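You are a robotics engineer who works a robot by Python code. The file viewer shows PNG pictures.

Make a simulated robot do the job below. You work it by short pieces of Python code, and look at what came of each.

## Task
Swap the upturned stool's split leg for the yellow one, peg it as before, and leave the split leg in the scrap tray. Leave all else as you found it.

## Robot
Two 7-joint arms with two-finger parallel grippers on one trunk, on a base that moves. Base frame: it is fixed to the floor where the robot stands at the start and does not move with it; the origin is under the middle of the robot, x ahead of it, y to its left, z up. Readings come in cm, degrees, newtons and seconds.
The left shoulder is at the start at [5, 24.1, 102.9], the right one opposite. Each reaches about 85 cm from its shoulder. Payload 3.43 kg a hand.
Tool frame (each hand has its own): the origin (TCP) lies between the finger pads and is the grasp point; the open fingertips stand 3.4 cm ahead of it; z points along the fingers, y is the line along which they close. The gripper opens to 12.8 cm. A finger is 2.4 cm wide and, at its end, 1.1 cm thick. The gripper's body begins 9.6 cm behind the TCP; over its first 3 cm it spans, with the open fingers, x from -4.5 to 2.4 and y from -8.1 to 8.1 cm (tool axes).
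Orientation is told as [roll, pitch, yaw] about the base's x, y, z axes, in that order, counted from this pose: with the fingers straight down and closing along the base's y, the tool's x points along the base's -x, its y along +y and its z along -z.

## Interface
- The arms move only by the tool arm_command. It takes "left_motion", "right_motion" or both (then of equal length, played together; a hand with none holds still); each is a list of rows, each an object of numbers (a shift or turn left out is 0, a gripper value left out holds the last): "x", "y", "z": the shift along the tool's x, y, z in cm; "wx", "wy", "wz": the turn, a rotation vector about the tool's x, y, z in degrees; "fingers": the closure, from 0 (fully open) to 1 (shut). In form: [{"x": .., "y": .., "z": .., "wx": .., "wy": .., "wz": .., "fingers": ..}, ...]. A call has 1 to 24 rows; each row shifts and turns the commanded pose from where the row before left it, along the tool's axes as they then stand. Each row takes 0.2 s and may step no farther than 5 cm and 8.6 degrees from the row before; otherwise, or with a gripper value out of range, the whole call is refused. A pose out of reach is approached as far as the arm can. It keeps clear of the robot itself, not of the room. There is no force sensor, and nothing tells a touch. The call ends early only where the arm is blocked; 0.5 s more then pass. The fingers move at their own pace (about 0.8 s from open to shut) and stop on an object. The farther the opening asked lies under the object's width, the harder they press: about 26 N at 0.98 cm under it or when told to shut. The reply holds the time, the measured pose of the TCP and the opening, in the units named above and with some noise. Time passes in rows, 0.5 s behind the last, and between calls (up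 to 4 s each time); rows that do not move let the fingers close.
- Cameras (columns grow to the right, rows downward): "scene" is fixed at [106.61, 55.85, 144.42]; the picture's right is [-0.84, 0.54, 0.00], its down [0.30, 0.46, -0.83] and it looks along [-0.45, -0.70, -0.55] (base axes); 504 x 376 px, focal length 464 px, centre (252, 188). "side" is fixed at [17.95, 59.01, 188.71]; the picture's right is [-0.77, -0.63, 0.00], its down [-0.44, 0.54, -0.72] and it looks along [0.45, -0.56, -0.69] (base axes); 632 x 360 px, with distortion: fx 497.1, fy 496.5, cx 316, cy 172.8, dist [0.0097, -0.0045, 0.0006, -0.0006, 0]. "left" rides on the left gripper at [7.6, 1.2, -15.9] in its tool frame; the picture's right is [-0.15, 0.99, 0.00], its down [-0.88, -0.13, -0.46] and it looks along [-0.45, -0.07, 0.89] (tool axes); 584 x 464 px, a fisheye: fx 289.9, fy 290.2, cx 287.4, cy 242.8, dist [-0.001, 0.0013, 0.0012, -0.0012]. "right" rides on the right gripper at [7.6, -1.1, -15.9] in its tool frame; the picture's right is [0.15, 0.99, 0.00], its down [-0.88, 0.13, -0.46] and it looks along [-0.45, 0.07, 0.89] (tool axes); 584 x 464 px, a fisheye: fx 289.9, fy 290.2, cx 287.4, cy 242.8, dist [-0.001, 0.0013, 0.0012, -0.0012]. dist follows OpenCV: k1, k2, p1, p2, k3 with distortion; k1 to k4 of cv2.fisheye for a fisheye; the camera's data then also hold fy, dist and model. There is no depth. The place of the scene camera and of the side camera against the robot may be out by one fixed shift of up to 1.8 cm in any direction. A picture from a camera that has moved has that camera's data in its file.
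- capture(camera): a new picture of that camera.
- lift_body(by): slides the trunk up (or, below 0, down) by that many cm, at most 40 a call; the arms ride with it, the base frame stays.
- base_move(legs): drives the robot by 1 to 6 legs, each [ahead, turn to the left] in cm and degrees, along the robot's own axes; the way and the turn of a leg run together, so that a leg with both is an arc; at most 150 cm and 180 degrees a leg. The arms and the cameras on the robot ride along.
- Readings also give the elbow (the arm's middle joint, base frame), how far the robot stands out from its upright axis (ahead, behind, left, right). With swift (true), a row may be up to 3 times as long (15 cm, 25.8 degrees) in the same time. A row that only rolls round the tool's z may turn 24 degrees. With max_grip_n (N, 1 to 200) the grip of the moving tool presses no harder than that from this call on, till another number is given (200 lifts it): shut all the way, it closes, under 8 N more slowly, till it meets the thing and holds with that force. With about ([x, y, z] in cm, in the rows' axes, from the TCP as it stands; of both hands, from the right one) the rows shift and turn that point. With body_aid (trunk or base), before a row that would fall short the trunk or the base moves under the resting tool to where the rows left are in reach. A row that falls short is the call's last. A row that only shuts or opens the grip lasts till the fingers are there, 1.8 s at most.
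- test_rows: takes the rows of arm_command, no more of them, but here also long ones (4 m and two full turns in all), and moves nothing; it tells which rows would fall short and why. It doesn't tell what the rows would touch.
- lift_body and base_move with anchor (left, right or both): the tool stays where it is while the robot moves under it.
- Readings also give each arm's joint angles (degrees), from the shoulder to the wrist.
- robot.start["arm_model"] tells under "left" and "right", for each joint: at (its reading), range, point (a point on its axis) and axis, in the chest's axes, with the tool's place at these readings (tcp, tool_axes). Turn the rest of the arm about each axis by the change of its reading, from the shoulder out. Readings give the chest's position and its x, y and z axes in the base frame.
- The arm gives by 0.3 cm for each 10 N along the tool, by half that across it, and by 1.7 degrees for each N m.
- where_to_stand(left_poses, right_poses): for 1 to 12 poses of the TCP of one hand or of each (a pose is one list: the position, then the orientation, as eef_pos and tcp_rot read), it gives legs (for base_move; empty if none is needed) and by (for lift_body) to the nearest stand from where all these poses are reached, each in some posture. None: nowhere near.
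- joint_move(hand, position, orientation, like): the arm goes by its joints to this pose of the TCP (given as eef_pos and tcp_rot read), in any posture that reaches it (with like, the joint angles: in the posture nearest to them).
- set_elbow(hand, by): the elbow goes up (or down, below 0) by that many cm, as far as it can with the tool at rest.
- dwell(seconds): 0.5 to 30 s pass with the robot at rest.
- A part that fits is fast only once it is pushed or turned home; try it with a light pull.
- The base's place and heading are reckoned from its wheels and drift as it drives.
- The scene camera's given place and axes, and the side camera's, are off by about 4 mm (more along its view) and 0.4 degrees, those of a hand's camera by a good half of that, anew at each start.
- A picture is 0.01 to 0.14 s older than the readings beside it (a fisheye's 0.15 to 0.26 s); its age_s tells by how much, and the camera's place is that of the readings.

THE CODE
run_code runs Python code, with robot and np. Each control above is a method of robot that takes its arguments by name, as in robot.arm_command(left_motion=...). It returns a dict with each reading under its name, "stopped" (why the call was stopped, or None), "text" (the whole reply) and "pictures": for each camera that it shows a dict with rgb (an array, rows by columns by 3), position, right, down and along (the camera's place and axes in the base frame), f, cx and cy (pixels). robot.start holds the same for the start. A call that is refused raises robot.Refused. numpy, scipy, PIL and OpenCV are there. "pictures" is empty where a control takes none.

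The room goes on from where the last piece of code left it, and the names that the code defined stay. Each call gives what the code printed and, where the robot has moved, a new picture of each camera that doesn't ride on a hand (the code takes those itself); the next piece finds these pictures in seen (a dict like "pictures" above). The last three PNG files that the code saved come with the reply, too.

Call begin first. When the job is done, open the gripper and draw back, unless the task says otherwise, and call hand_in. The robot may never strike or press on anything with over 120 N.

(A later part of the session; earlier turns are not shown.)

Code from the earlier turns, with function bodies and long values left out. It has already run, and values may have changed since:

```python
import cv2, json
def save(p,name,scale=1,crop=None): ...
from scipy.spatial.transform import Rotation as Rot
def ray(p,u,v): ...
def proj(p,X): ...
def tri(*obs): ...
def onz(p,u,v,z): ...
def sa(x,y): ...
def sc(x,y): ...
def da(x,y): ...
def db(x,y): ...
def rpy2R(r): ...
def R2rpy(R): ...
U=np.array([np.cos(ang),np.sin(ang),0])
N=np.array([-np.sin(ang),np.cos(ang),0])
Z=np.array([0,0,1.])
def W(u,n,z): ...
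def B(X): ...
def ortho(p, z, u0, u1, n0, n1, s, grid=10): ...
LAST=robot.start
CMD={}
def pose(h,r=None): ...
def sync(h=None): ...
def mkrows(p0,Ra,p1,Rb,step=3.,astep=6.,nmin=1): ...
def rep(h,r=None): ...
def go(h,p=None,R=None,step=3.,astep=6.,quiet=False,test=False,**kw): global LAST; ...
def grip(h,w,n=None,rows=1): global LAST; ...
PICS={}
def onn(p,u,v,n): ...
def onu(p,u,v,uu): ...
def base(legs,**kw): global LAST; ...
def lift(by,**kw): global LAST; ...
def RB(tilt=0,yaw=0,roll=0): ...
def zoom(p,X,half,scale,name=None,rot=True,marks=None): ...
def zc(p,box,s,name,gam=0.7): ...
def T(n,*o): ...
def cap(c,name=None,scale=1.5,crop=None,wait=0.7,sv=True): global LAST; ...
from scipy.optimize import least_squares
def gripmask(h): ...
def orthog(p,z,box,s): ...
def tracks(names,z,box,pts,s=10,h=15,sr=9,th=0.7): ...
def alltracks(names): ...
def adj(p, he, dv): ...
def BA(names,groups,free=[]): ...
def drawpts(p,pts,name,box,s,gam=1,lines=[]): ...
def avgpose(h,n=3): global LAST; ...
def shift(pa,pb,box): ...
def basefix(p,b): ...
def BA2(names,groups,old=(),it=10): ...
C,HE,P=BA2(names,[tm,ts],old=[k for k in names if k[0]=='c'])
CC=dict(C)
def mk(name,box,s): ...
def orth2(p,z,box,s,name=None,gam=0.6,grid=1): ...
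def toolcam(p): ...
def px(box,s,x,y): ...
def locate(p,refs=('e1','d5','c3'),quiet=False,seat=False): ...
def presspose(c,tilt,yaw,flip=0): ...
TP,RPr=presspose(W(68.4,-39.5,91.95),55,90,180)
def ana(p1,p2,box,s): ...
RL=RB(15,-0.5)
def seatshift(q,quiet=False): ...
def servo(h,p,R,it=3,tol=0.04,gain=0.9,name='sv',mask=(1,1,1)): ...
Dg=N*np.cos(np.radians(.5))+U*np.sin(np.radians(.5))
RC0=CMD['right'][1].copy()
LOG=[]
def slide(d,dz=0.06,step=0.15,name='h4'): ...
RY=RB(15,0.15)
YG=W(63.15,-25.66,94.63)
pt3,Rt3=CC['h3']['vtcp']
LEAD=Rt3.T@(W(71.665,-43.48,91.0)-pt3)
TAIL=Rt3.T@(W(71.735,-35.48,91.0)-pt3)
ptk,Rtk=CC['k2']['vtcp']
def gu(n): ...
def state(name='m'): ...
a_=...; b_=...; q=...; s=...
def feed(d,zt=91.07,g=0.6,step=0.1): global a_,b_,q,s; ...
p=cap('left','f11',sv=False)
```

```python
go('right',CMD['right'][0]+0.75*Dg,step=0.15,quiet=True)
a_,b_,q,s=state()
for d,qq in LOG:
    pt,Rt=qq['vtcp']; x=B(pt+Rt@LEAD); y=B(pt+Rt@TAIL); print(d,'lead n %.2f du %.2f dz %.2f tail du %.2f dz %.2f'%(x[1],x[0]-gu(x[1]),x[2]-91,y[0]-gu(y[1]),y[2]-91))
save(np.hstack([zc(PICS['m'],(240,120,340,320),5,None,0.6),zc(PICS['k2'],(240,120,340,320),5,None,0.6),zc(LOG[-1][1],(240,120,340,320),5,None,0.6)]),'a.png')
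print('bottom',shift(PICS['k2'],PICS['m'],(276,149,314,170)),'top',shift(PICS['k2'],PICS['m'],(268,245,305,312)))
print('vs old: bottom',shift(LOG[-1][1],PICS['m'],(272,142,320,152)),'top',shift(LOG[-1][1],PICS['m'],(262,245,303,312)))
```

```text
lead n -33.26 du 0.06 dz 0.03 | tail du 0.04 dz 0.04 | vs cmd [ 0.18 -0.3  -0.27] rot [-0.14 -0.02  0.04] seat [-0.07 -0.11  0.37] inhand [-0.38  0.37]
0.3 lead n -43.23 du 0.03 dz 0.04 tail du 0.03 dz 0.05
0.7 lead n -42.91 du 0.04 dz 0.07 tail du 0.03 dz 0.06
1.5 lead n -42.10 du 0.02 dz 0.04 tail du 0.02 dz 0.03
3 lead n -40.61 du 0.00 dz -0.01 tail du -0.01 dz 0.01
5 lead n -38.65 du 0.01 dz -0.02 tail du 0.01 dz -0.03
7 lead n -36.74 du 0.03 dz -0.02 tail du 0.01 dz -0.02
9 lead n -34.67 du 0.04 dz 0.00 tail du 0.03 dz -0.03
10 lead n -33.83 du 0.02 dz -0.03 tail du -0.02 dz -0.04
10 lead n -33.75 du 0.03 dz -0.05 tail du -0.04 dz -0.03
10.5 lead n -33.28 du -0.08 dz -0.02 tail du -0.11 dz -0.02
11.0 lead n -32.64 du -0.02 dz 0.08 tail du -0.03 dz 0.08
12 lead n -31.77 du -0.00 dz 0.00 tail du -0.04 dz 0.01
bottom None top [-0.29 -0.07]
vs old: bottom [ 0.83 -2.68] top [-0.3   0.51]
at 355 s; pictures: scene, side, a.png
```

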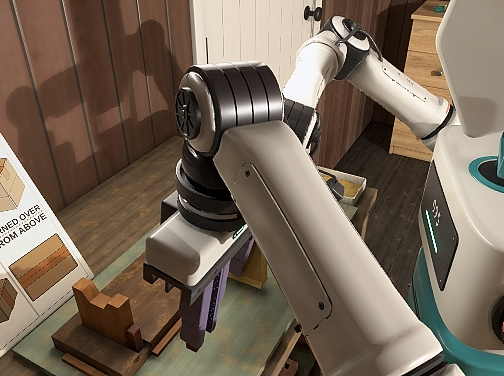

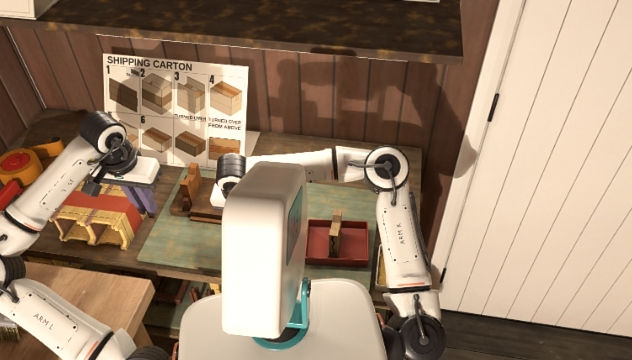

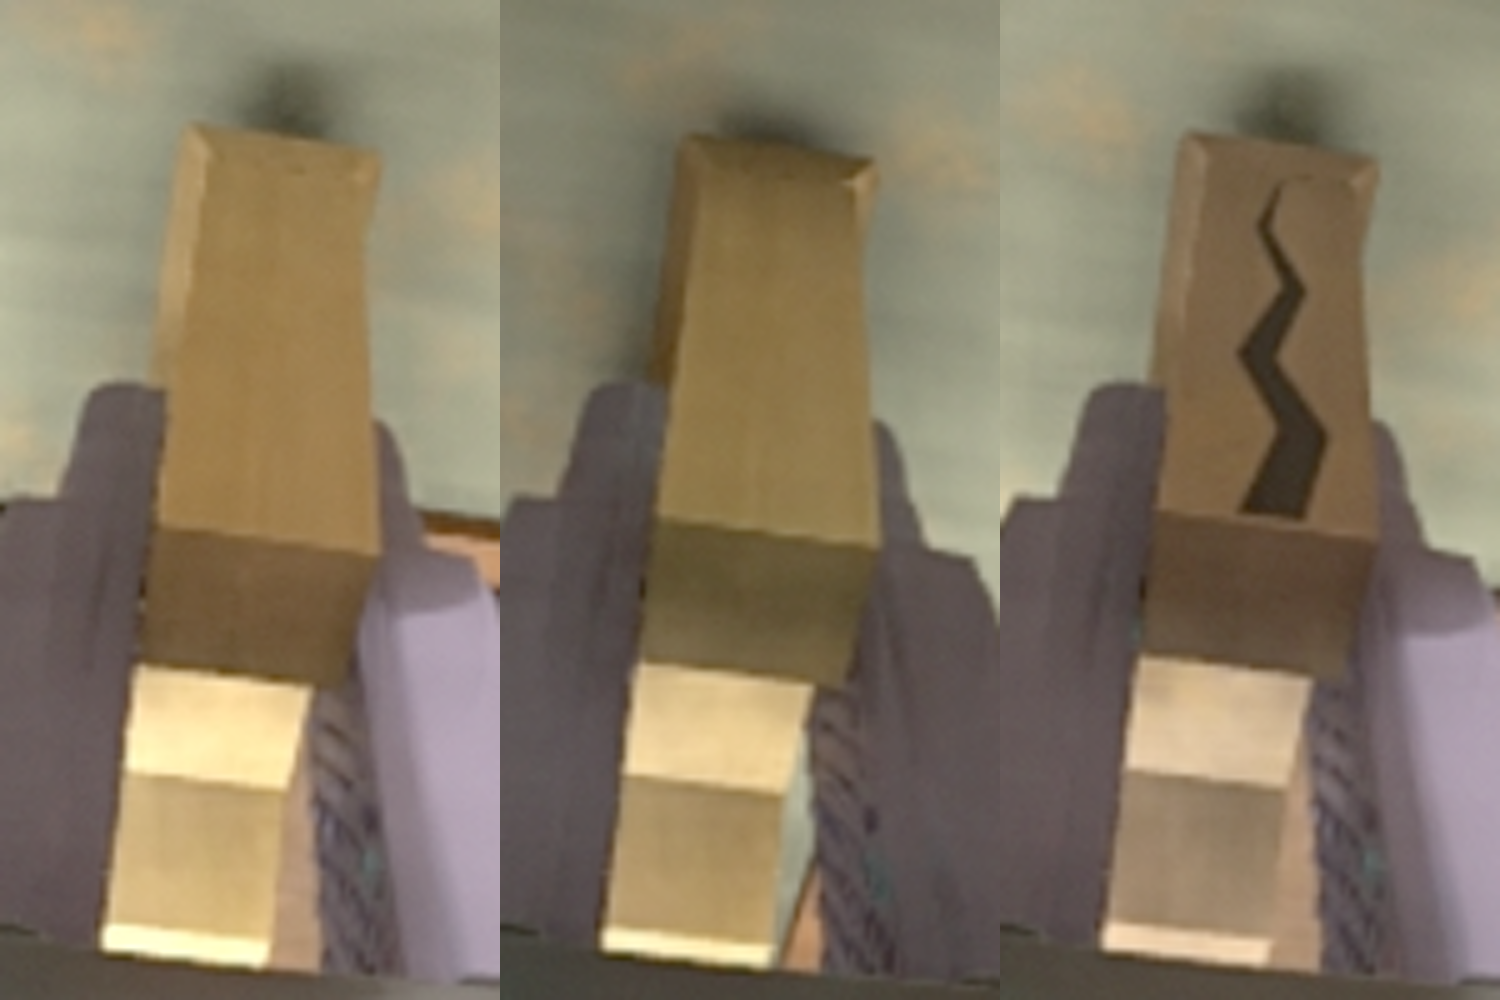

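```python
PROF=[(4,0),(4,8.38),(2.22,8.38),(-1.28,6.73),(-2.2,8.38)]
def legpt(n,z,u=0,v=(0,0,0)):
    # point of the leg in the tool frame; v=(dn,dz,pitch deg about the grasp centre)
    c,s_=np.cos(np.radians(v[2])),np.sin(np.radians(v[2])); y,zz=n,z-4
    y,zz=c*y-s_*zz+v[0],s_*y+c*zz+v[1]+4
    return Rt3.T@(W(71.70+0.0087*y+u,-39.48+y,91.0+zz)-pt3)
def edges(p,show=False):
    tc=toolcam(p); im=cv2.GaussianBlur(np.log(p['rgb'].astype(np.float32)+10),(0,0),0.6); out=[]
    for n,z in PROF:
        e=proj(tc,[legpt(n,z,u) for u in np.linspace(-0.8,0.8,25)]); ts_=np.arange(-4,4.01,0.1)
        xs=np.repeat(e[:,:1],len(ts_),1).astype(np.float32); ys=(e[:,1:]+ts_).astype(np.float32)
        pr=cv2.remap(im,xs,ys,cv2.INTER_CUBIC).mean(0); g=np.linalg.norm(np.gradient(pr,axis=0),axis=1); g=np.convolve(g,np.ones(7)/7,'same')
        i=g.argmax(); w=np.clip(g-0.6*g[i],0,None)*(np.abs(ts_-ts_[i])<1.2); out.append(float((w*ts_).sum()/w.sum()))
    return np.array(out)
E0=edges(LOG[-1][1]); print('old',E0.round(2),edges(LOG[-2][1]).round(2))
def inhand(p,quiet=False):
    tc=toolcam(p); e=edges(p)-E0; base_=np.array([proj(tc,legpt(n,z))[0,1] for n,z in PROF])
    sol=least_squares(lambda v:np.r_[(np.array([proj(tc,legpt(n,z,0,v))[0,1] for n,z in PROF])-base_-e)/0.12,v[1]/0.04,v[0]/0.1],[0,0,0],loss='soft_l1')
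    if not quiet: print('edges',e.round(2),'dn,dz,pitch',sol.x.round(3),'res',(sol.fun[:5]*.12).round(2))
    return sol.x
inhand(PICS['k2']); vh=inhand(PICS['m'])
p=cap('left','f12',sv=False); CC['f12']=locate(p); seatshift(CC['f12']); 
seatshift(locate(PICS['f10']))
```

```text
old [-0.53  0.1  -0.31  0.02 -0.18] [-0.63  0.05 -0.37  0.01 -0.16]
edges [-2.68  1.11  1.41  1.06  1.2 ] dn,dz,pitch [0.28  0.272 0.927] res [ 0.06  0.02  0.   -0.5   0.04]
edges [-1.38  2.51  2.03  0.37  0.18] dn,dz,pitch [0.074 0.053 1.343] res [ 0.04  0.08 -0.1  -0.21  0.08]
n 26 med 0.08 visTCP [ 93.09 -21.95 107.22] vs read [-0.03 -0.09  0.08] vs cmd [0.09 0.05 0.22] rot vs cmd [-0.02 -0.14  0.08]
seat shift at mouth du,dn,dyaw [-0.104 -0.142  0.438] n 19 med 0.013
n 24 med 0.06 visTCP [ 93.09 -21.96 107.21] vs read [ 0.06 -0.04  0.06] vs cmd [0.09 0.04 0.21] rot vs cmd [-0.   -0.12  0.12]
seat shift at mouth du,dn,dyaw [-0.089 -0.043  0.198] n 19 med 0.016
at 355 s; pictures: scene, side
```

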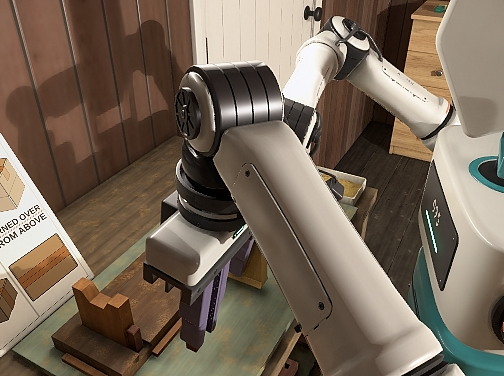

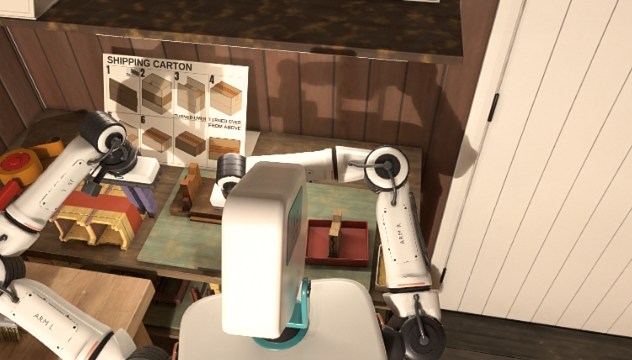

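```python
vh=np.array([0.07,0.05,1.25])
LEAD=legpt(-4,0,0,vh); TAIL=legpt(4,0,0,vh)
def gu(n): return 71.735+0.0045*(n+33.35)
RL=Rot.from_rotvec(-1.25*U,degrees=True).as_matrix()@RB(15,-0.3)
go('right',CMD['right'][0]+0.5*Dg,step=0.15,quiet=True)
go('right',None,Rot.from_rotvec(-1.2*U+0.15*Z,degrees=True).as_matrix()@CMD['right'][1],astep=0.4,quiet=True)
a_,b_,q,s=state()
for i in range(8):
    d=np.clip(a_[1]+33.2,0,0.25)
    if d<0.06 and abs(a_[0]-gu(a_[1]))<0.03 and abs(a_[2]-91.05)<0.03: break
    go('right',CMD['right'][0]-d*Dg+W(np.clip(0.6*(gu(a_[1])-a_[0]),-.1,.1),0,np.clip(0.7*(91.05-a_[2]),-.1,.1)),step=0.1,quiet=True)
    a_,b_,q,s=state()
```

```text
lead n -32.65 du 0.05 dz 0.18 | tail du 0.08 dz 0.20 | vs cmd [ 0.16 -0.24 -0.18] rot [-0.05 -0.02 -0.18] seat [-0.06 -0.16  0.6 ] inhand [-0.35  0.2 ]
lead n -32.90 du 0.03 dz 0.03 | tail du 0.06 dz 0.05 | vs cmd [ 0.18 -0.24 -0.24] rot [-0.07  0.01 -0.22] seat [-0.05 -0.12  0.42] inhand [-0.32  0.24]
lead n -33.17 du 0.00 dz 0.02 | tail du 0.03 dz 0.03 | vs cmd [ 0.17 -0.26 -0.27] rot [-0.11 -0.01 -0.21] seat [-0.02 -0.07  0.16] inhand [-0.35  0.26]
lead n -33.18 du 0.00 dz 0.02 | tail du 0.03 dz 0.04 | vs cmd [ 0.17 -0.24 -0.28] rot [-0.08 -0.03 -0.21] seat [-0.03 -0.07  0.21] inhand [-0.32  0.24]
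lead n -33.18 du 0.00 dz 0.11 | tail du 0.02 dz 0.13 | vs cmd [ 0.17 -0.22 -0.22] rot [-0.07 -0.02 -0.2 ] seat [-0.03 -0.08  0.24] inhand [-0.33  0.26]
lead n -33.27 du 0.04 dz 0.08 | tail du 0.07 dz 0.10 | vs cmd [ 0.22 -0.3  -0.2 ] rot [-0.05 -0.02 -0.19] seat [-0.03 -0.09  0.22] inhand [-0.39  0.28]
lead n -33.33 du -0.04 dz 0.05 | tail du -0.02 dz 0.08 | vs cmd [ 0.16 -0.35 -0.21] rot [-0.03 -0.03 -0.21] seat [-0.03 -0.09  0.24] inhand [-0.35  0.28]
lead n -33.32 du -0.04 dz 0.06 | tail du -0.01 dz 0.08 | vs cmd [ 0.15 -0.34 -0.2 ] rot [-0.07  0.01 -0.21] seat [-0.02 -0.1   0.24] inhand [-0.35  0.27]
lead n -33.28 du 0.06 dz 0.01 | tail du 0.08 dz 0.04 | vs cmd [ 0.22 -0.3  -0.24] rot [-0.05 -0.02 -0.19] seat [-0.04 -0.08  0.24] inhand [-0.38  0.27]
at 368 s; pictures: scene, side
```

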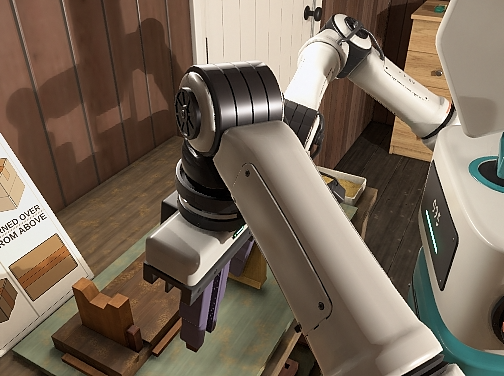

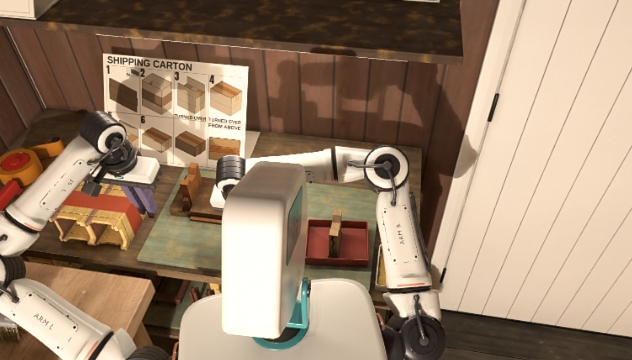

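```python
def stepm(d,du=0,dz=0,step=0.07):
    global a_,b_,q,s
    go('right',CMD['right'][0]-d*Dg+W(du,0,dz),step=step,quiet=True)
    a_,b_,q,s=state()
    return (q['vtcp'][0]-CMD['right'][0])@N
lag=stepm(0.18,-0.02,0.025)
if lag<-0.2: lag=stepm(0.18)
if lag<-0.2: lag=stepm(0.2)
```

```text
lead n -33.44 du 0.02 dz 0.08 | tail du 0.04 dz 0.10 | vs cmd [ 0.19 -0.28 -0.2 ] rot [-0.09 -0.04 -0.19] seat [-0.03 -0.12  0.25] inhand [-0.33  0.3 ]
lead n -33.56 du 0.03 dz -0.01 | tail du 0.02 dz 0.05 | vs cmd [ 0.17 -0.25 -0.27] rot [ 0.19 -0.2  -0.04] seat [-0.06 -0.11  0.34] inhand [-0.31  0.33]
lead n -33.84 du 0.02 dz -0.04 | tail du 0.02 dz -0.01 | vs cmd [ 0.17 -0.3  -0.32] rot [-0.02 -0.2  -0.04] seat [-0.04 -0.11  0.25] inhand [-0.38  0.34]
at 372 s; pictures: scene, side
```

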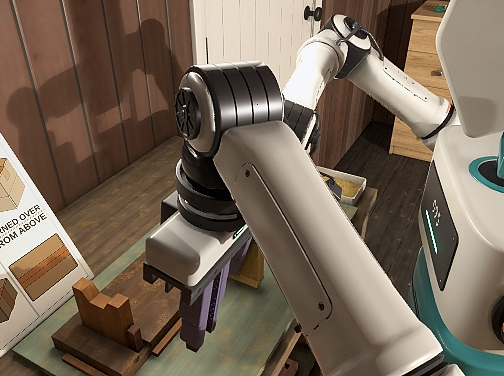

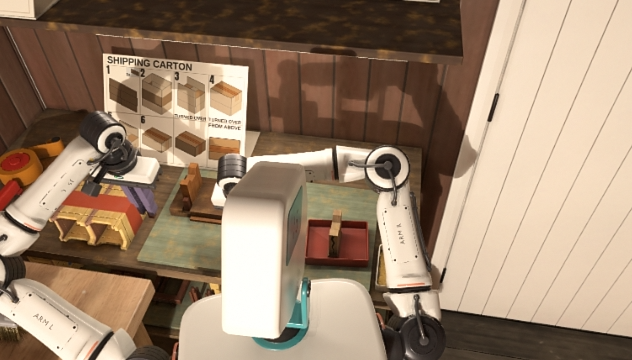

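```python
for d in (0.4,0.6,0.8,1,1.2,1.4,1.4,1.3,1.0):
    d=min(d,a_[1]+43.1)
    if d<0.1: break
    lag=stepm(d,np.clip(0.5*(gu(a_[1])+0.01-a_[0]),-.04,.04),np.clip(0.6*(91.04-a_[2]),-.06,.06),step=0.15)
    if lag>-0.02: print('lag',lag); break
save(PICS['m'],'a.png',2)
```

```text
lead n -34.24 du 0.04 dz 0.03 | tail du 0.04 dz 0.04 | vs cmd [ 0.2  -0.29 -0.3 ] rot [-0.14 -0.16 -0.08] seat [-0.03 -0.17  0.52] inhand [-0.38  0.41]
lead n -34.72 du 0.05 dz 0.09 | tail du 0.05 dz 0.13 | vs cmd [ 0.22 -0.19 -0.23] rot [ 0.07 -0.19 -0.03] seat [-0.03 -0.13  0.38] inhand [-0.4   0.52]
lead n -35.67 du 0.03 dz 0.04 | tail du 0.03 dz 0.08 | vs cmd [ 0.23 -0.34 -0.25] rot [ 0.03 -0.17 -0.06] seat [-0.05 -0.13  0.36] inhand [-0.49  0.7 ]
lead n -36.67 du 0.03 dz 0.02 | tail du 0.03 dz 0.05 | vs cmd [ 0.24 -0.33 -0.28] rot [-0.01 -0.19 -0.04] seat [-0.05 -0.11  0.36] inhand [-0.45  0.85]
lead n -37.88 du 0.02 dz 0.02 | tail du 0.03 dz 0.04 | vs cmd [ 0.25 -0.34 -0.3 ] rot [-0.07 -0.13 -0.13] seat [-0.03 -0.1   0.26] inhand [-0.4   0.96]
lead n -39.25 du 0.01 dz 0.00 | tail du 0.03 dz 0.02 | vs cmd [ 0.25 -0.31 -0.33] rot [-0.09 -0.17 -0.12] seat [-0.04 -0.09  0.23] inhand [-0.43  0.99]
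lead n -40.69 du 0.01 dz 0.01 | tail du 0.01 dz 0.03 | vs cmd [ 0.25 -0.36 -0.34] rot [-0.03 -0.22 -0.07] seat [-0.05 -0.08  0.24] inhand [-0.36  0.95]
lead n -41.96 du 0.01 dz 0.02 | tail du 0.03 dz 0.06 | vs cmd [ 0.27 -0.34 -0.33] rot [ 0.08 -0.18 -0.09] seat [-0.03 -0.05  0.17] inhand [-0.14  0.97]
lead n -43.00 du 0.01 dz 0.02 | tail du 0.02 dz 0.06 | vs cmd [ 0.26 -0.38 -0.35] rot [ 0.12 -0.19 -0.11] seat [-0.05 -0.07  0.29] inhand [-0.03  1.25]
at 395 s; pictures: scene, side, a.png
```

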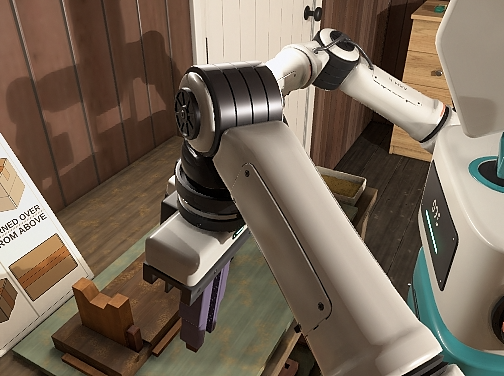

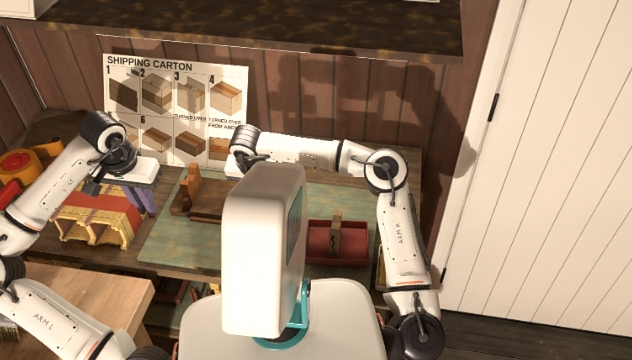

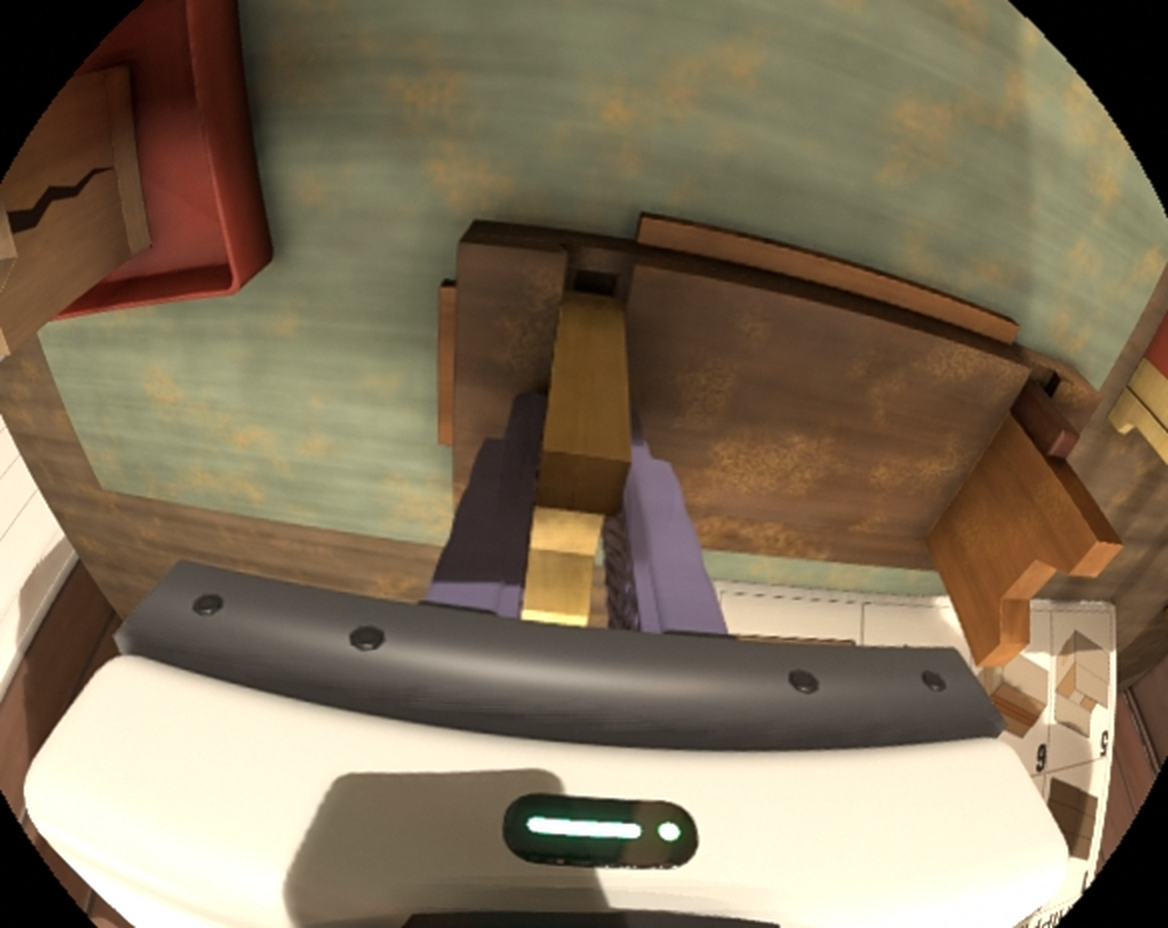

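```python
for d in (0.4,0.2,0.15,0.15,0.15,0.15):
    lag=stepm(d)
    if lag>-0.17: print('home; lag',lag); break
save(np.hstack([zc(PICS['m'],(255,105,335,185),9,None,0.5),zc(PICS['h3'],(255,105,335,185),9,None,0.5)]),'a.png')
```

```text
lead n -43.34 du -0.00 dz 0.01 | tail du 0.00 dz 0.04 | vs cmd [ 0.25 -0.31 -0.37] rot [-0.   -0.24 -0.07] seat [-0.04 -0.08  0.26] inhand [0.01 1.35]
lead n -43.47 du 0.01 dz 0.03 | tail du 0.02 dz 0.08 | vs cmd [ 0.27 -0.25 -0.33] rot [ 0.14 -0.21 -0.12] seat [-0.04 -0.08  0.26] inhand [-0.04  1.53]
lead n -43.63 du 0.01 dz 0.03 | tail du 0.03 dz 0.08 | vs cmd [ 0.27 -0.25 -0.33] rot [ 0.1  -0.19 -0.12] seat [-0.04 -0.05  0.17] inhand [-0.08  1.6 ]
lead n -43.63 du 0.01 dz 0.02 | tail du 0.03 dz 0.09 | vs cmd [ 0.28 -0.12 -0.33] rot [ 0.25 -0.15 -0.12] seat [-0.03 -0.06  0.19] inhand [-0.09  1.83]
home; lag -0.12432488573332423
at 401 s; pictures: scene, side, a.png
```

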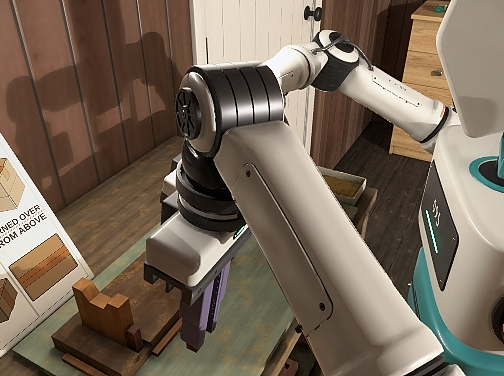

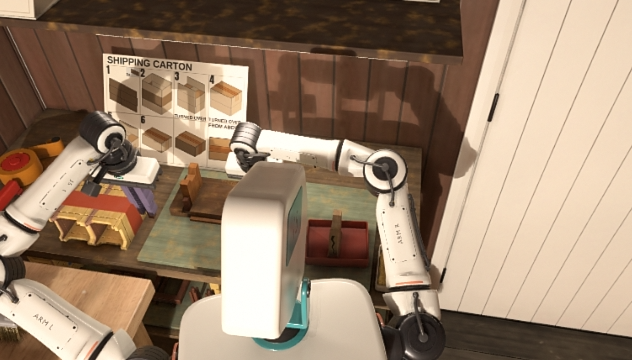

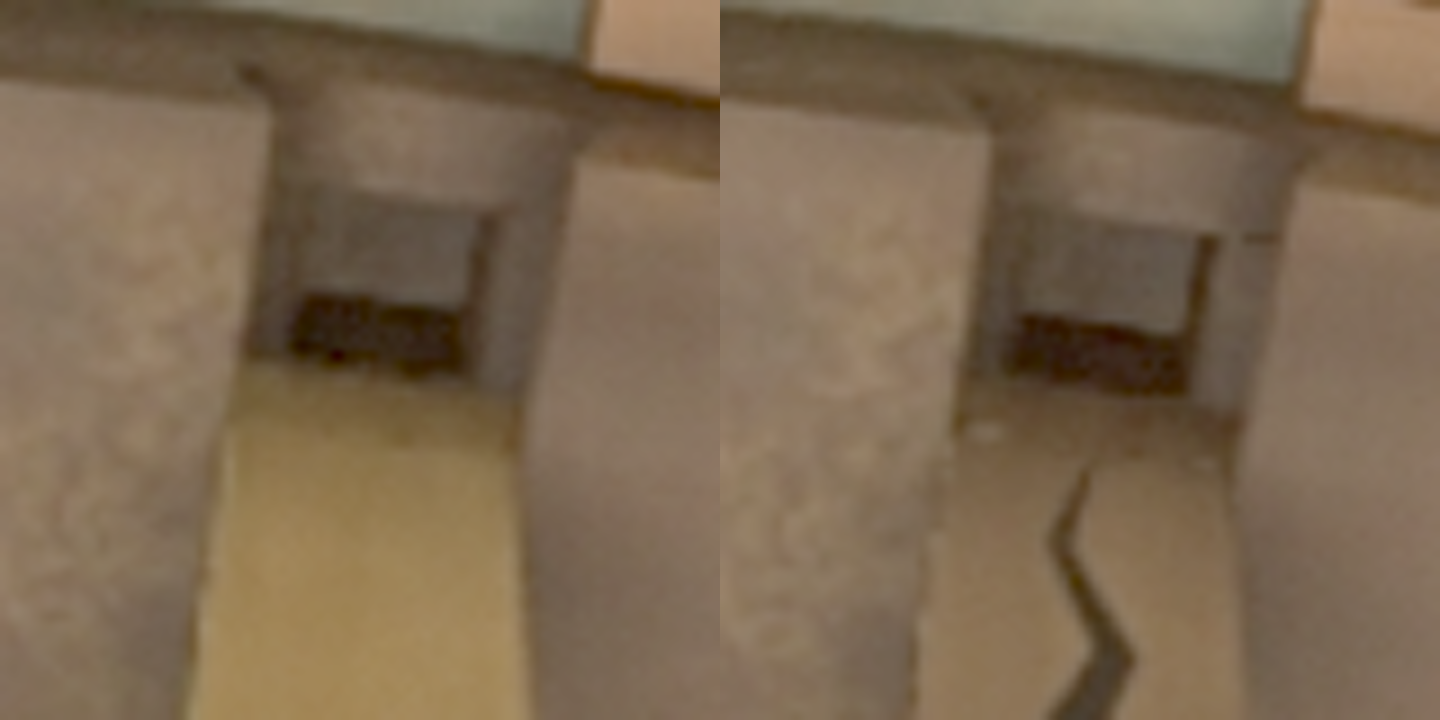

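```python
go('right',CMD['right'][0]+0.12*Dg,quiet=True)
grip('right',2.8,rows=2); grip('right',5,rows=2)
p=cap('right','n0',sv=False); CC['n0']=locate(p); seatshift(CC['n0'])
go('right',CMD['right'][0]+8*Z,step=1.2,quiet=True)
grip('right',9,rows=2)
go('right',W(71.6,-39.5,104),RB(3,-0.5),step=1.5,quiet=True)
p=cap('right','n1',sv=False); CC['n1']=locate(p); seatshift(CC['n1'])
A=orth2(CC['n0'],91.02,(69,74.5,-37,-32),110,gam=0.5); A2=orth2(CC['n1'],91.02,(69,74.5,-37,-32),110,gam=0.5)
save(np.hstack([A,A2]),'a.png')
orth2(CC['n1'],99.38,(68,76,-45,-34),70,'b.png',gam=1);
```

```text
right B [ 71.65 -39.36  96.1 ] err [ 0.22 -0.36 -0.46] rot err [-0.1  0.   0. ] w 2.76 J [119.3, 4.0, -101.8, 72.9, -75.2, 88.7, -95.2] elb [ 42. -28. 118.] stop None
right B [ 71.65 -39.35  96.1 ] err [ 0.23 -0.35 -0.46] rot err [-0.1  0.   0. ] w 4.95 J [119.3, 4.0, -101.8, 72.9, -75.2, 88.7, -95.2] elb [ 42. -28. 118.] stop None
n 46 med 0.12 visTCP [ 71.64 -39.41  96.22] vs read [-0.01 -0.06  0.12] vs cmd [ 0.22 -0.41 -0.34] rot vs cmd [ 0.06  0.06 -0.03]
seat shift at mouth du,dn,dyaw [-0.048 -0.058  0.247] n 33 med 0.007
right B [ 71.59 -39.31 104.19] err [ 0.17 -0.31 -0.37] rot err [0. 0. 0.] w 8.96 J [125.5, 0.7, -98.9, 61.5, -70.6, 96.6, -102.5] elb [ 43. -26. 121.] stop None
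n 80 med 0.06 visTCP [ 71.85 -39.89 103.66] vs read [ 0.08 -0.17  0.06] vs cmd [ 0.25 -0.39 -0.34] rot vs cmd [-0.14  0.27  0.08]
seat shift at mouth du,dn,dyaw [-0.068 -0.06   0.326] n 34 med 0.008
at 409 s; pictures: scene, side, a.png, b.png
```

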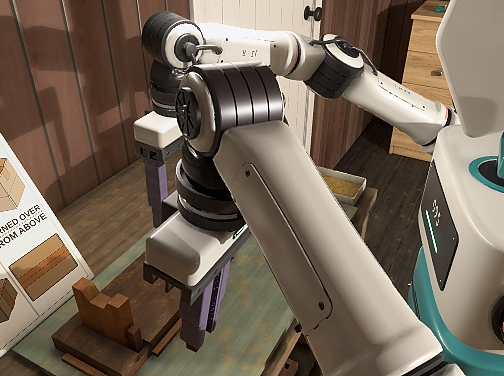

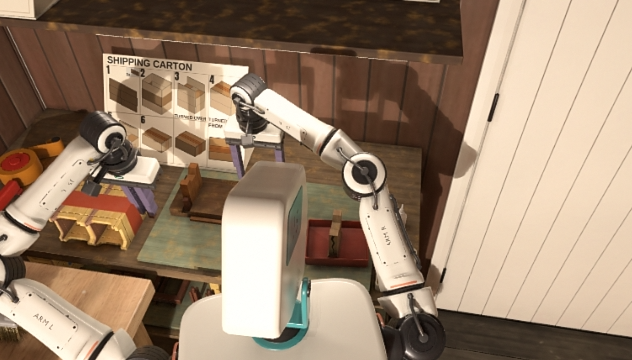

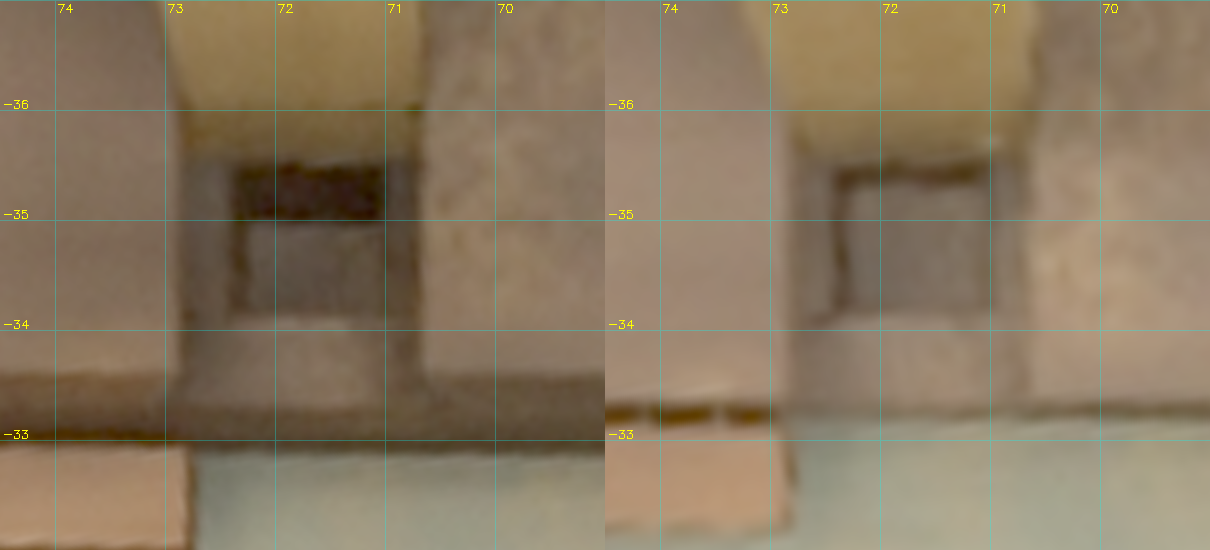

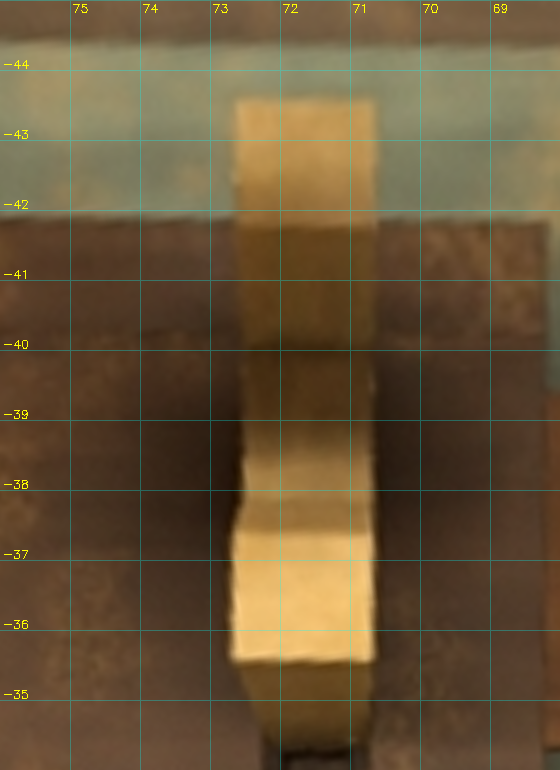

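```python
go('right',W(66,-40,106.5),RB(15,10),step=2,quiet=True)
Rm=RB(50,60)
go('right',W(56,-42,107),Rm,quiet=True)
grip('right',0,n=15)
go('right',None,Rm@Rot.from_euler('z',90,degrees=True).as_matrix(),astep=8,quiet=True)
go('right',None,Rm@Rot.from_euler('z',180,degrees=True).as_matrix(),astep=8,quiet=True)
go('right',W(63.5,-39.3,99.5),RPr,step=1.5,astep=5)
RP2=RB(10,-0.25)
go('left',W(73,-28,105),RP2,step=2.5,quiet=True)
go('left',W(71.75,-32.3,100),RP2,step=1.2,quiet=True)
go('left',W(71.75,-33.3,98.0),RP2,step=0.4)
p=cap('left','p0',sv=False); CC['p0']=locate(p); seatshift(CC['p0'])
pr=cap('right','p1',1.5); CC['p1']=locate(pr)
zc(p,(255,160,325,260),10,'a.png',0.55)
c_=proj(CC['p1'],W(71.7,-34.8,94))[0].astype(int); BX=(c_[0]-40,c_[1]-55,c_[0]+60,c_[1]+55); print(BX)
zc(pr,BX,9,'b.png',0.55);
```

```text
right B [ 56.23 -42.34 106.61] err [ 0.23 -0.34 -0.39] rot err [-0.1  0.1  0.2] w 0.03 J [117.5, 59.9, -86.1, 112.7, -79.2, 61.4, -163.3] elb [ 14. -25. 111.] stop None
right B [ 63.81 -39.65  99.03] err [ 0.31 -0.35 -0.47] rot err [0.1 0.2 0.1] w 0.03 J [103.7, 53.4, -89.2, 105.0, -57.7, 48.0, -25.8] elb [ 17. -28. 108.] stop None
left B [ 71.8  -33.22  98.04] err [0.05 0.08 0.04] rot err [ 0.1 -0.2 -0.1] w 1.22 J [121.8, 16.8, -97.6, 88.1, -67.5, 86.9, -128.7] elb [ 94.  -9. 119.] stop None
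n 67 med 0.09 visTCP [ 71.79 -33.26  98.05] vs read [ 0.01 -0.05 -0.03] vs cmd [0.04 0.04 0.05] rot vs cmd [ 0.01 -0.05 -0.29]
seat shift at mouth du,dn,dyaw [-0.048 -0.078  0.269] n 39 med 0.008
n 4 med 0.15 visTCP [ 63.56 -39.74  99.13] vs read [-0.22 -0.07  0.05] vs cmd [ 0.06 -0.44 -0.37] rot vs cmd [ 0.26  0.22 -0.02]
(np.int64(193), np.int64(124), np.int64(293), np.int64(234))
at 431 s; pictures: scene, side, p1.png, a.png, b.png
```

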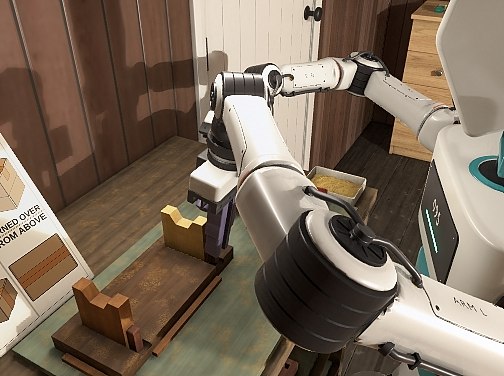

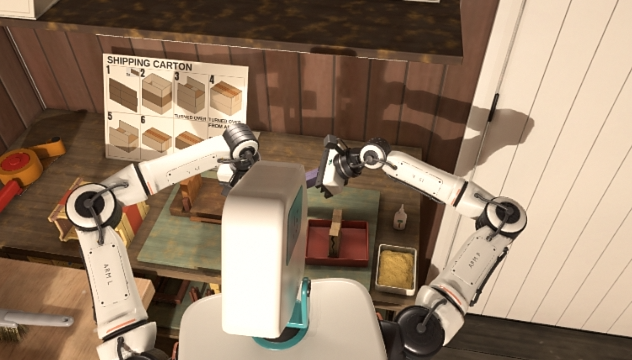

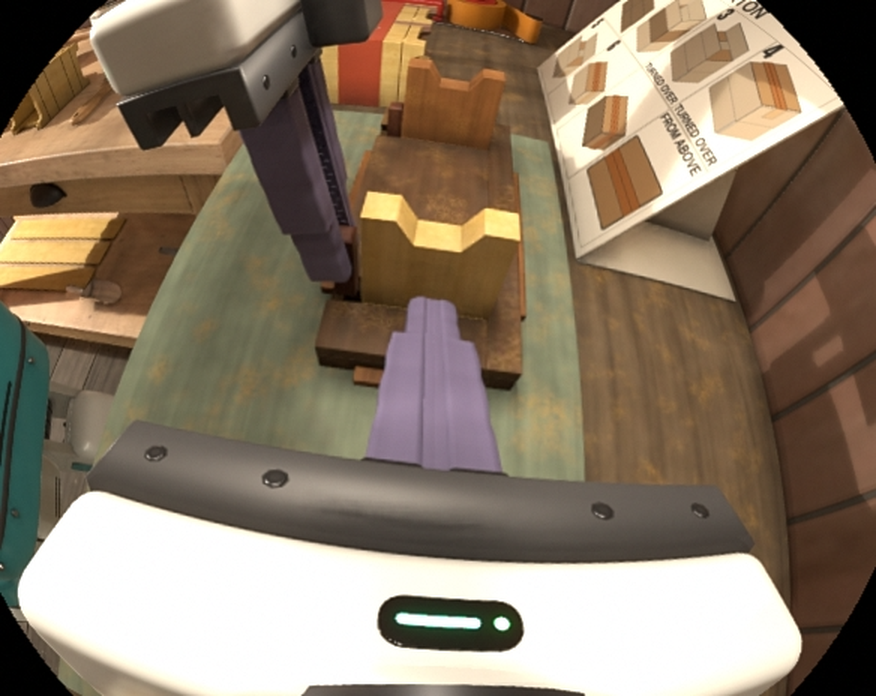

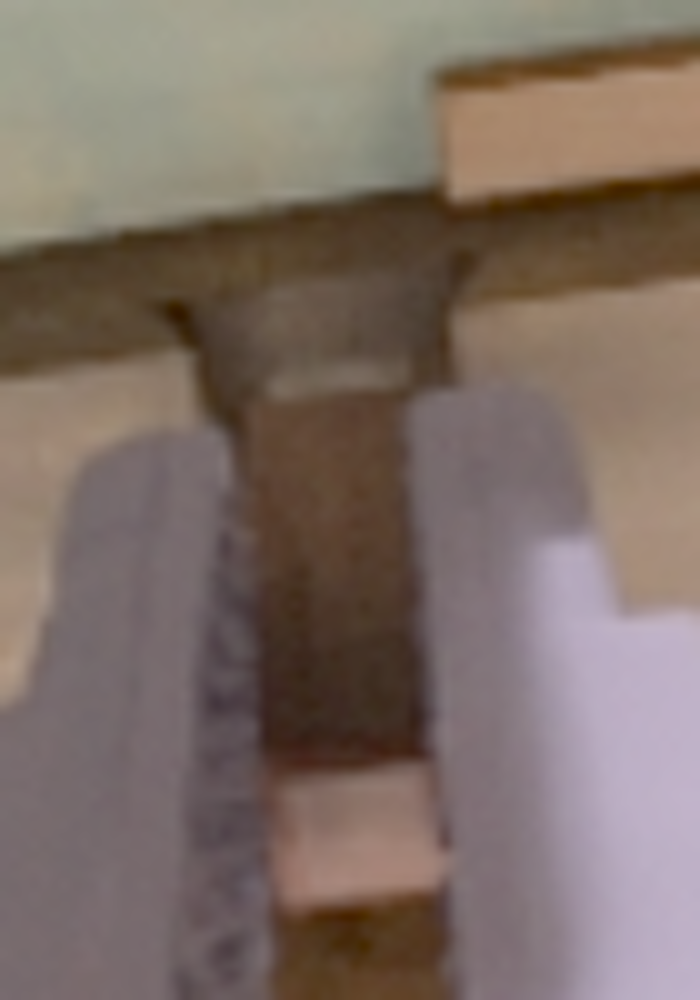

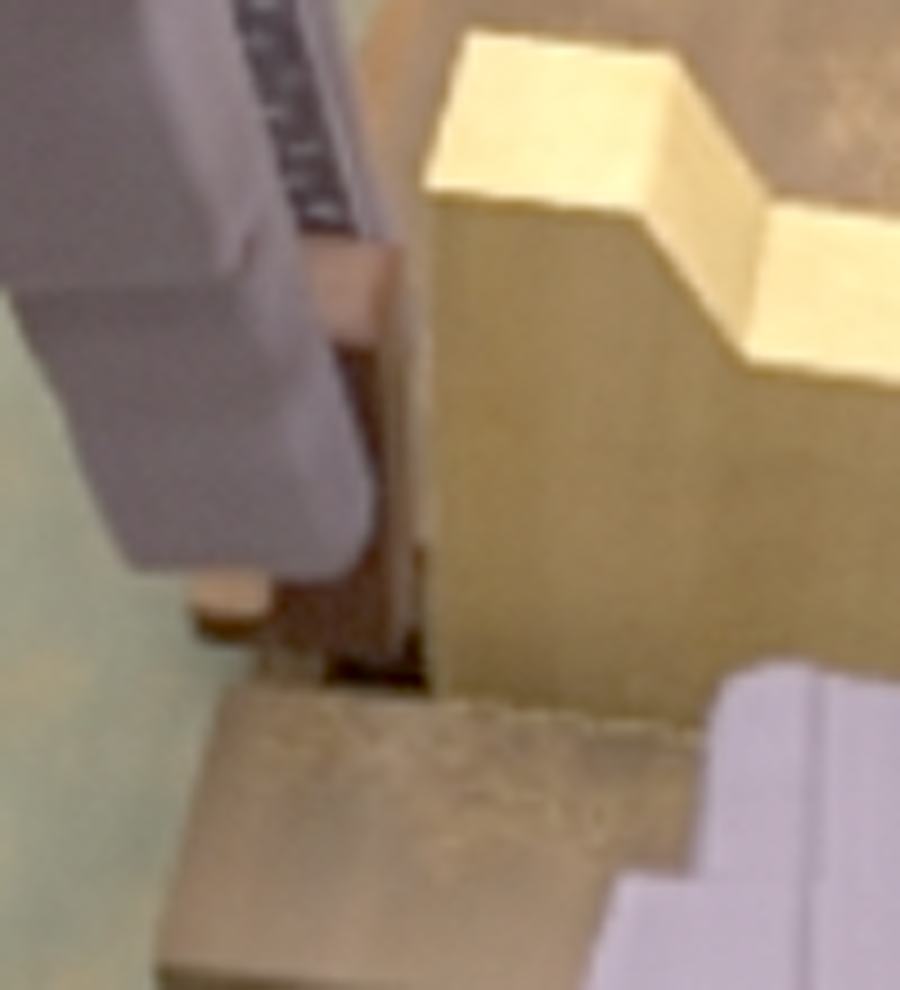

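```python
def pnp(q,obs):
    Xs=np.array([W(*o[0]) for o in obs]); uv=np.array([o[1] for o in obs])
    sol=least_squares(lambda d:np.r_[((proj(adj(q,np.zeros(6),d),Xs)-uv)/0.3).ravel(),d/[.12,.12,.12,.25,.25,.25]],np.zeros(6))
    print('pnp',sol.x.round(2),(sol.fun[:-6]*.3).round(1)); return adj(q,np.zeros(6),sol.x)
f=lambda x,y:px((193,124),9,x,y)
qr=pnp(adj(PICS['p1'],HE['right'],np.zeros(6)),[((70.67,-35.57,99.38),f(424,190)),((72.68,-35.57,99.38),f(468,30)),((70.66,-37.37,99.38),f(636,211)),((72.67,-37.37,99.38),f(677,52)),((70.63,-33.32,91.95),f(228,685)),((67.26,-33.31,91.95),f(153,957))])
CC['p1']=qr
um=71.79-0.05-0.625
for nm,xy,uu in [('bottom front -u',(270,645),um),('bottom back -u',(388,660),um),('top back -u',(378,350),um),('top back +u',(404,250),um+1.25),('back edge mid',(384,520),um),('bottom back +u',(415,600),um+1.25)]:
    print(nm,B(onu(qr,*f(*xy),uu)))
print('hole front edge',B(onz(qr,*f(327,672),91.02)))
g=lambda x,y:px((255,160),10,x,y)
ql=CC['p0']
for zz in (92.0,92.1,92.2,92.3): print(zz,'bottom front',B(onz(ql,*g(246,400),zz)),B(onz(ql,*g(330,394),zz)))
for zz in (97.0,97.1): print(zz,'top back',B(onz(ql,*g(282,915),zz)),B(onz(ql,*g(440,890),zz)),'front',B(onz(ql,*g(350,768),zz)))
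print('hole front',B(onz(ql,*g(268,372),91.02)),B(onz(ql,*g(408,352),91.02)))
X,e=tri((ql,*g(246,400)),(qr,*f(270,645))); print(B(X),e)
X,e=tri((ql,*g(276,918)),(qr,*f(378,348))); print(B(X),e)
print('peg top shift since home',shift(PICS['f2'],PICS['p0'],(281,232,300,254)))
```

```text
pnp [ 0.03  0.06 -0.06  0.06  0.09  0.19] [-0.1 -0.5 -0.   0.2  0.5  0.  -0.5  0.4 -0.2 -0.2  0.2  0.1]
bottom front -u [ 71.12 -33.7   92.04]
bottom back -u [ 71.11 -34.98  92.02]
top back -u [ 71.12 -35.03  96.82]
top back +u [ 72.37 -35.03  96.88]
back edge mid [ 71.12 -35.01  94.36]
bottom back +u [ 72.37 -35.03  91.47]
hole front edge [ 71.58 -34.17  91.02]
92.0 bottom front [ 71.05 -33.81  92.  ] [ 71.72 -33.87  92.  ]
92.1 bottom front [ 71.06 -33.76  92.1 ] [ 71.73 -33.82  92.1 ]
92.2 bottom front [ 71.07 -33.71  92.2 ] [ 71.73 -33.76  92.2 ]
92.3 bottom front [ 71.08 -33.65  92.3 ] [ 71.74 -33.71  92.3 ]
97.0 top back [ 71.04 -35.1   97.  ] [ 72.14 -35.08  97.  ] front [ 71.68 -33.95  97.  ]
97.1 top back [ 71.06 -35.02  97.1 ] [ 72.14 -34.99  97.1 ] front [ 71.69 -33.88  97.1 ]
hole front [ 71.18 -34.11  91.02] [ 72.38 -34.11  91.02]
[ 71.06 -33.72  92.14] [0.01, 0.01]
[ 70.99 -35.09  97.02] [0.02, 0.02]
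peg top shift since home [0.08 0.18]
at 431 s; pictures: none, as the robot has not moved
```

```python
PT=W(71.78,-33.69,97.17)
go('left',W(71.74,-33.68,97.5),step=0.15,quiet=True)
go('left',W(71.74,-33.72,97.13),Rot.from_rotvec(0.15*Z,degrees=True).as_matrix()@RP2,step=0.15,quiet=True)
def lstate(name='p2'):
    p=cap('left',name,sv=False); q=locate(p,quiet=True); CC[name]=q; pt,Rt=q['vtcp']; s=seatshift(q,True)
    print('vis',B(pt),'vs cmd',B(pt-CMD['left'][0]),'rot',B(Rot.from_matrix(Rt@RP2.T).as_rotvec(degrees=True)),'seat',None if s is None else s.round(2),'peg in hand',shift(PICS['f2'],p,(281,232,300,254)),LAST['left_grip_width'])
    return pt,q
for i in range(5):
    pt,ql=lstate(); e=PT-pt
    if abs(e@U)<0.03 and abs(e@N)<0.03: break
    go('left',CMD['left'][0]+0.7*e,quiet=True)
pr=cap('right','p3',sv=False)
save(np.hstack([zc(PICS['p2'],(255,160,325,260),8,None,0.5),zc(pr,(205,134,275,234),8,None,0.5)]),'a.png')
```

```text
vis [ 71.67 -33.72  97.26] vs cmd [-0.07 -0.    0.13] rot [ 0.04 -0.08  0.24] seat [-0.05 -0.07  0.27] peg in hand [ 0.11 -0.01] 1.22
vis [ 71.76 -33.67  97.15] vs cmd [-0.06  0.02  0.09] rot [-0.05 -0.11  0.25] seat [-0.05 -0.08  0.26] peg in hand [0.08 0.06] 1.22
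at 436 s; pictures: scene, side, a.png
```

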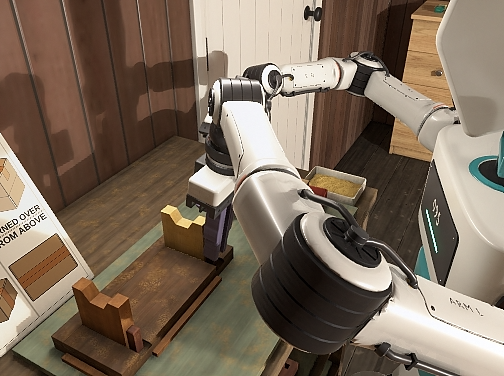

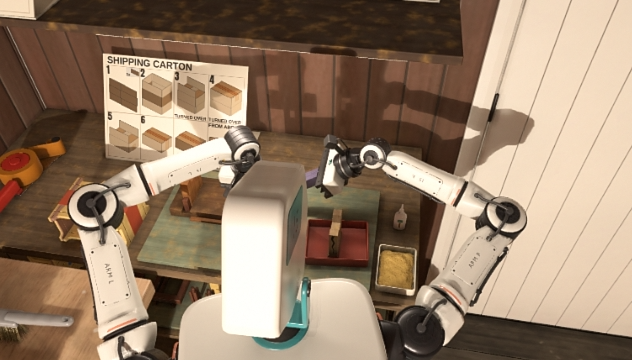

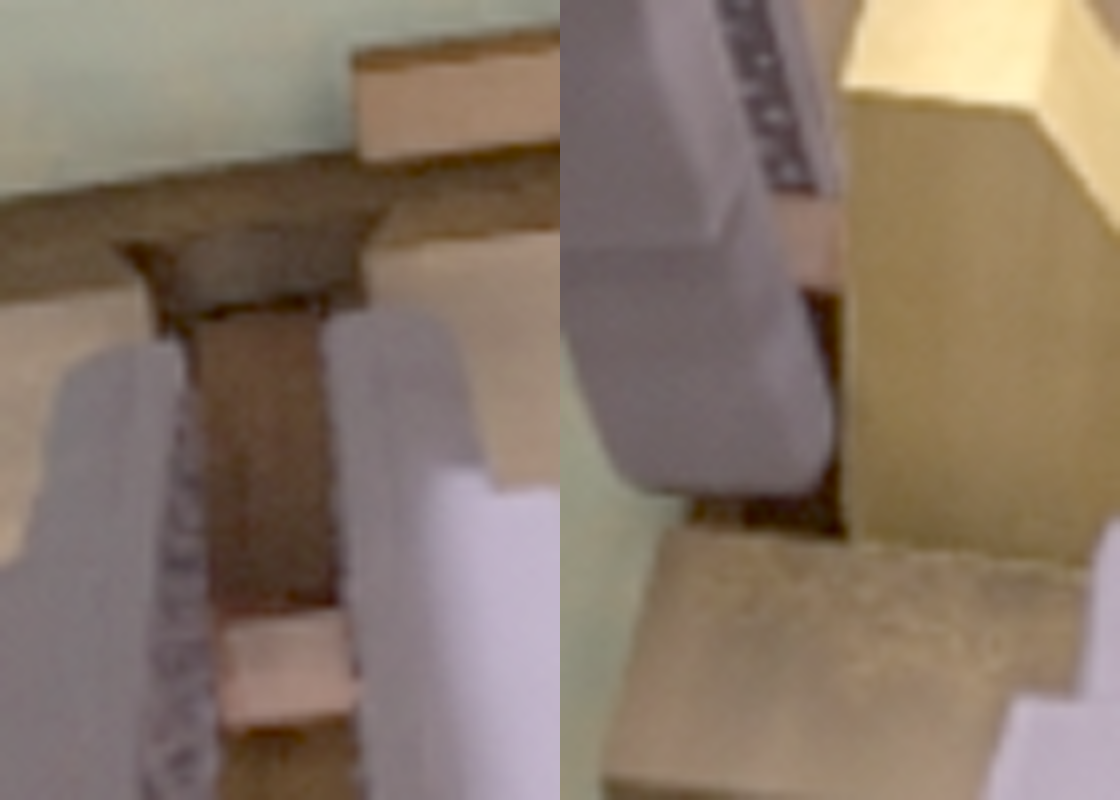

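```python
for dz in (0.2,0.2,0.2,0.2):
    go('left',CMD['left'][0]-dz*Z,step=0.07,quiet=True); pt,ql=lstate()
    if pt[2]-CMD['left'][0][2]>0.33: print('resists'); break
pr=cap('right','p3',sv=False)
save(np.hstack([zc(PICS['p2'],(255,160,325,260),8,None,0.5),zc(pr,(205,134,275,234),8,None,0.5)]),'a.png')
```

```text
vis [ 71.81 -33.63  96.97] vs cmd [-0.01  0.07  0.11] rot [-0.03 -0.07  0.21] seat [-0.04 -0.09  0.26] peg in hand [0.08 0.07] 1.22
vis [ 71.8  -33.62  96.85] vs cmd [-0.02  0.07  0.19] rot [-0.2   0.01  0.21] seat [-0.03 -0.09  0.26] peg in hand [0.14 0.06] 1.22
vis [ 71.78 -33.63  96.73] vs cmd [-0.04  0.07  0.27] rot [-0.21 -0.06  0.26] seat [-0.05 -0.08  0.26] peg in hand [0.1  0.06] 1.22
vis [ 71.79 -33.64  96.48] vs cmd [-0.03  0.06  0.21] rot [-0.11 -0.02  0.24] seat [-0.03 -0.1   0.27] peg in hand [0.11 0.05] 1.22
at 443 s; pictures: scene, side, a.png
```

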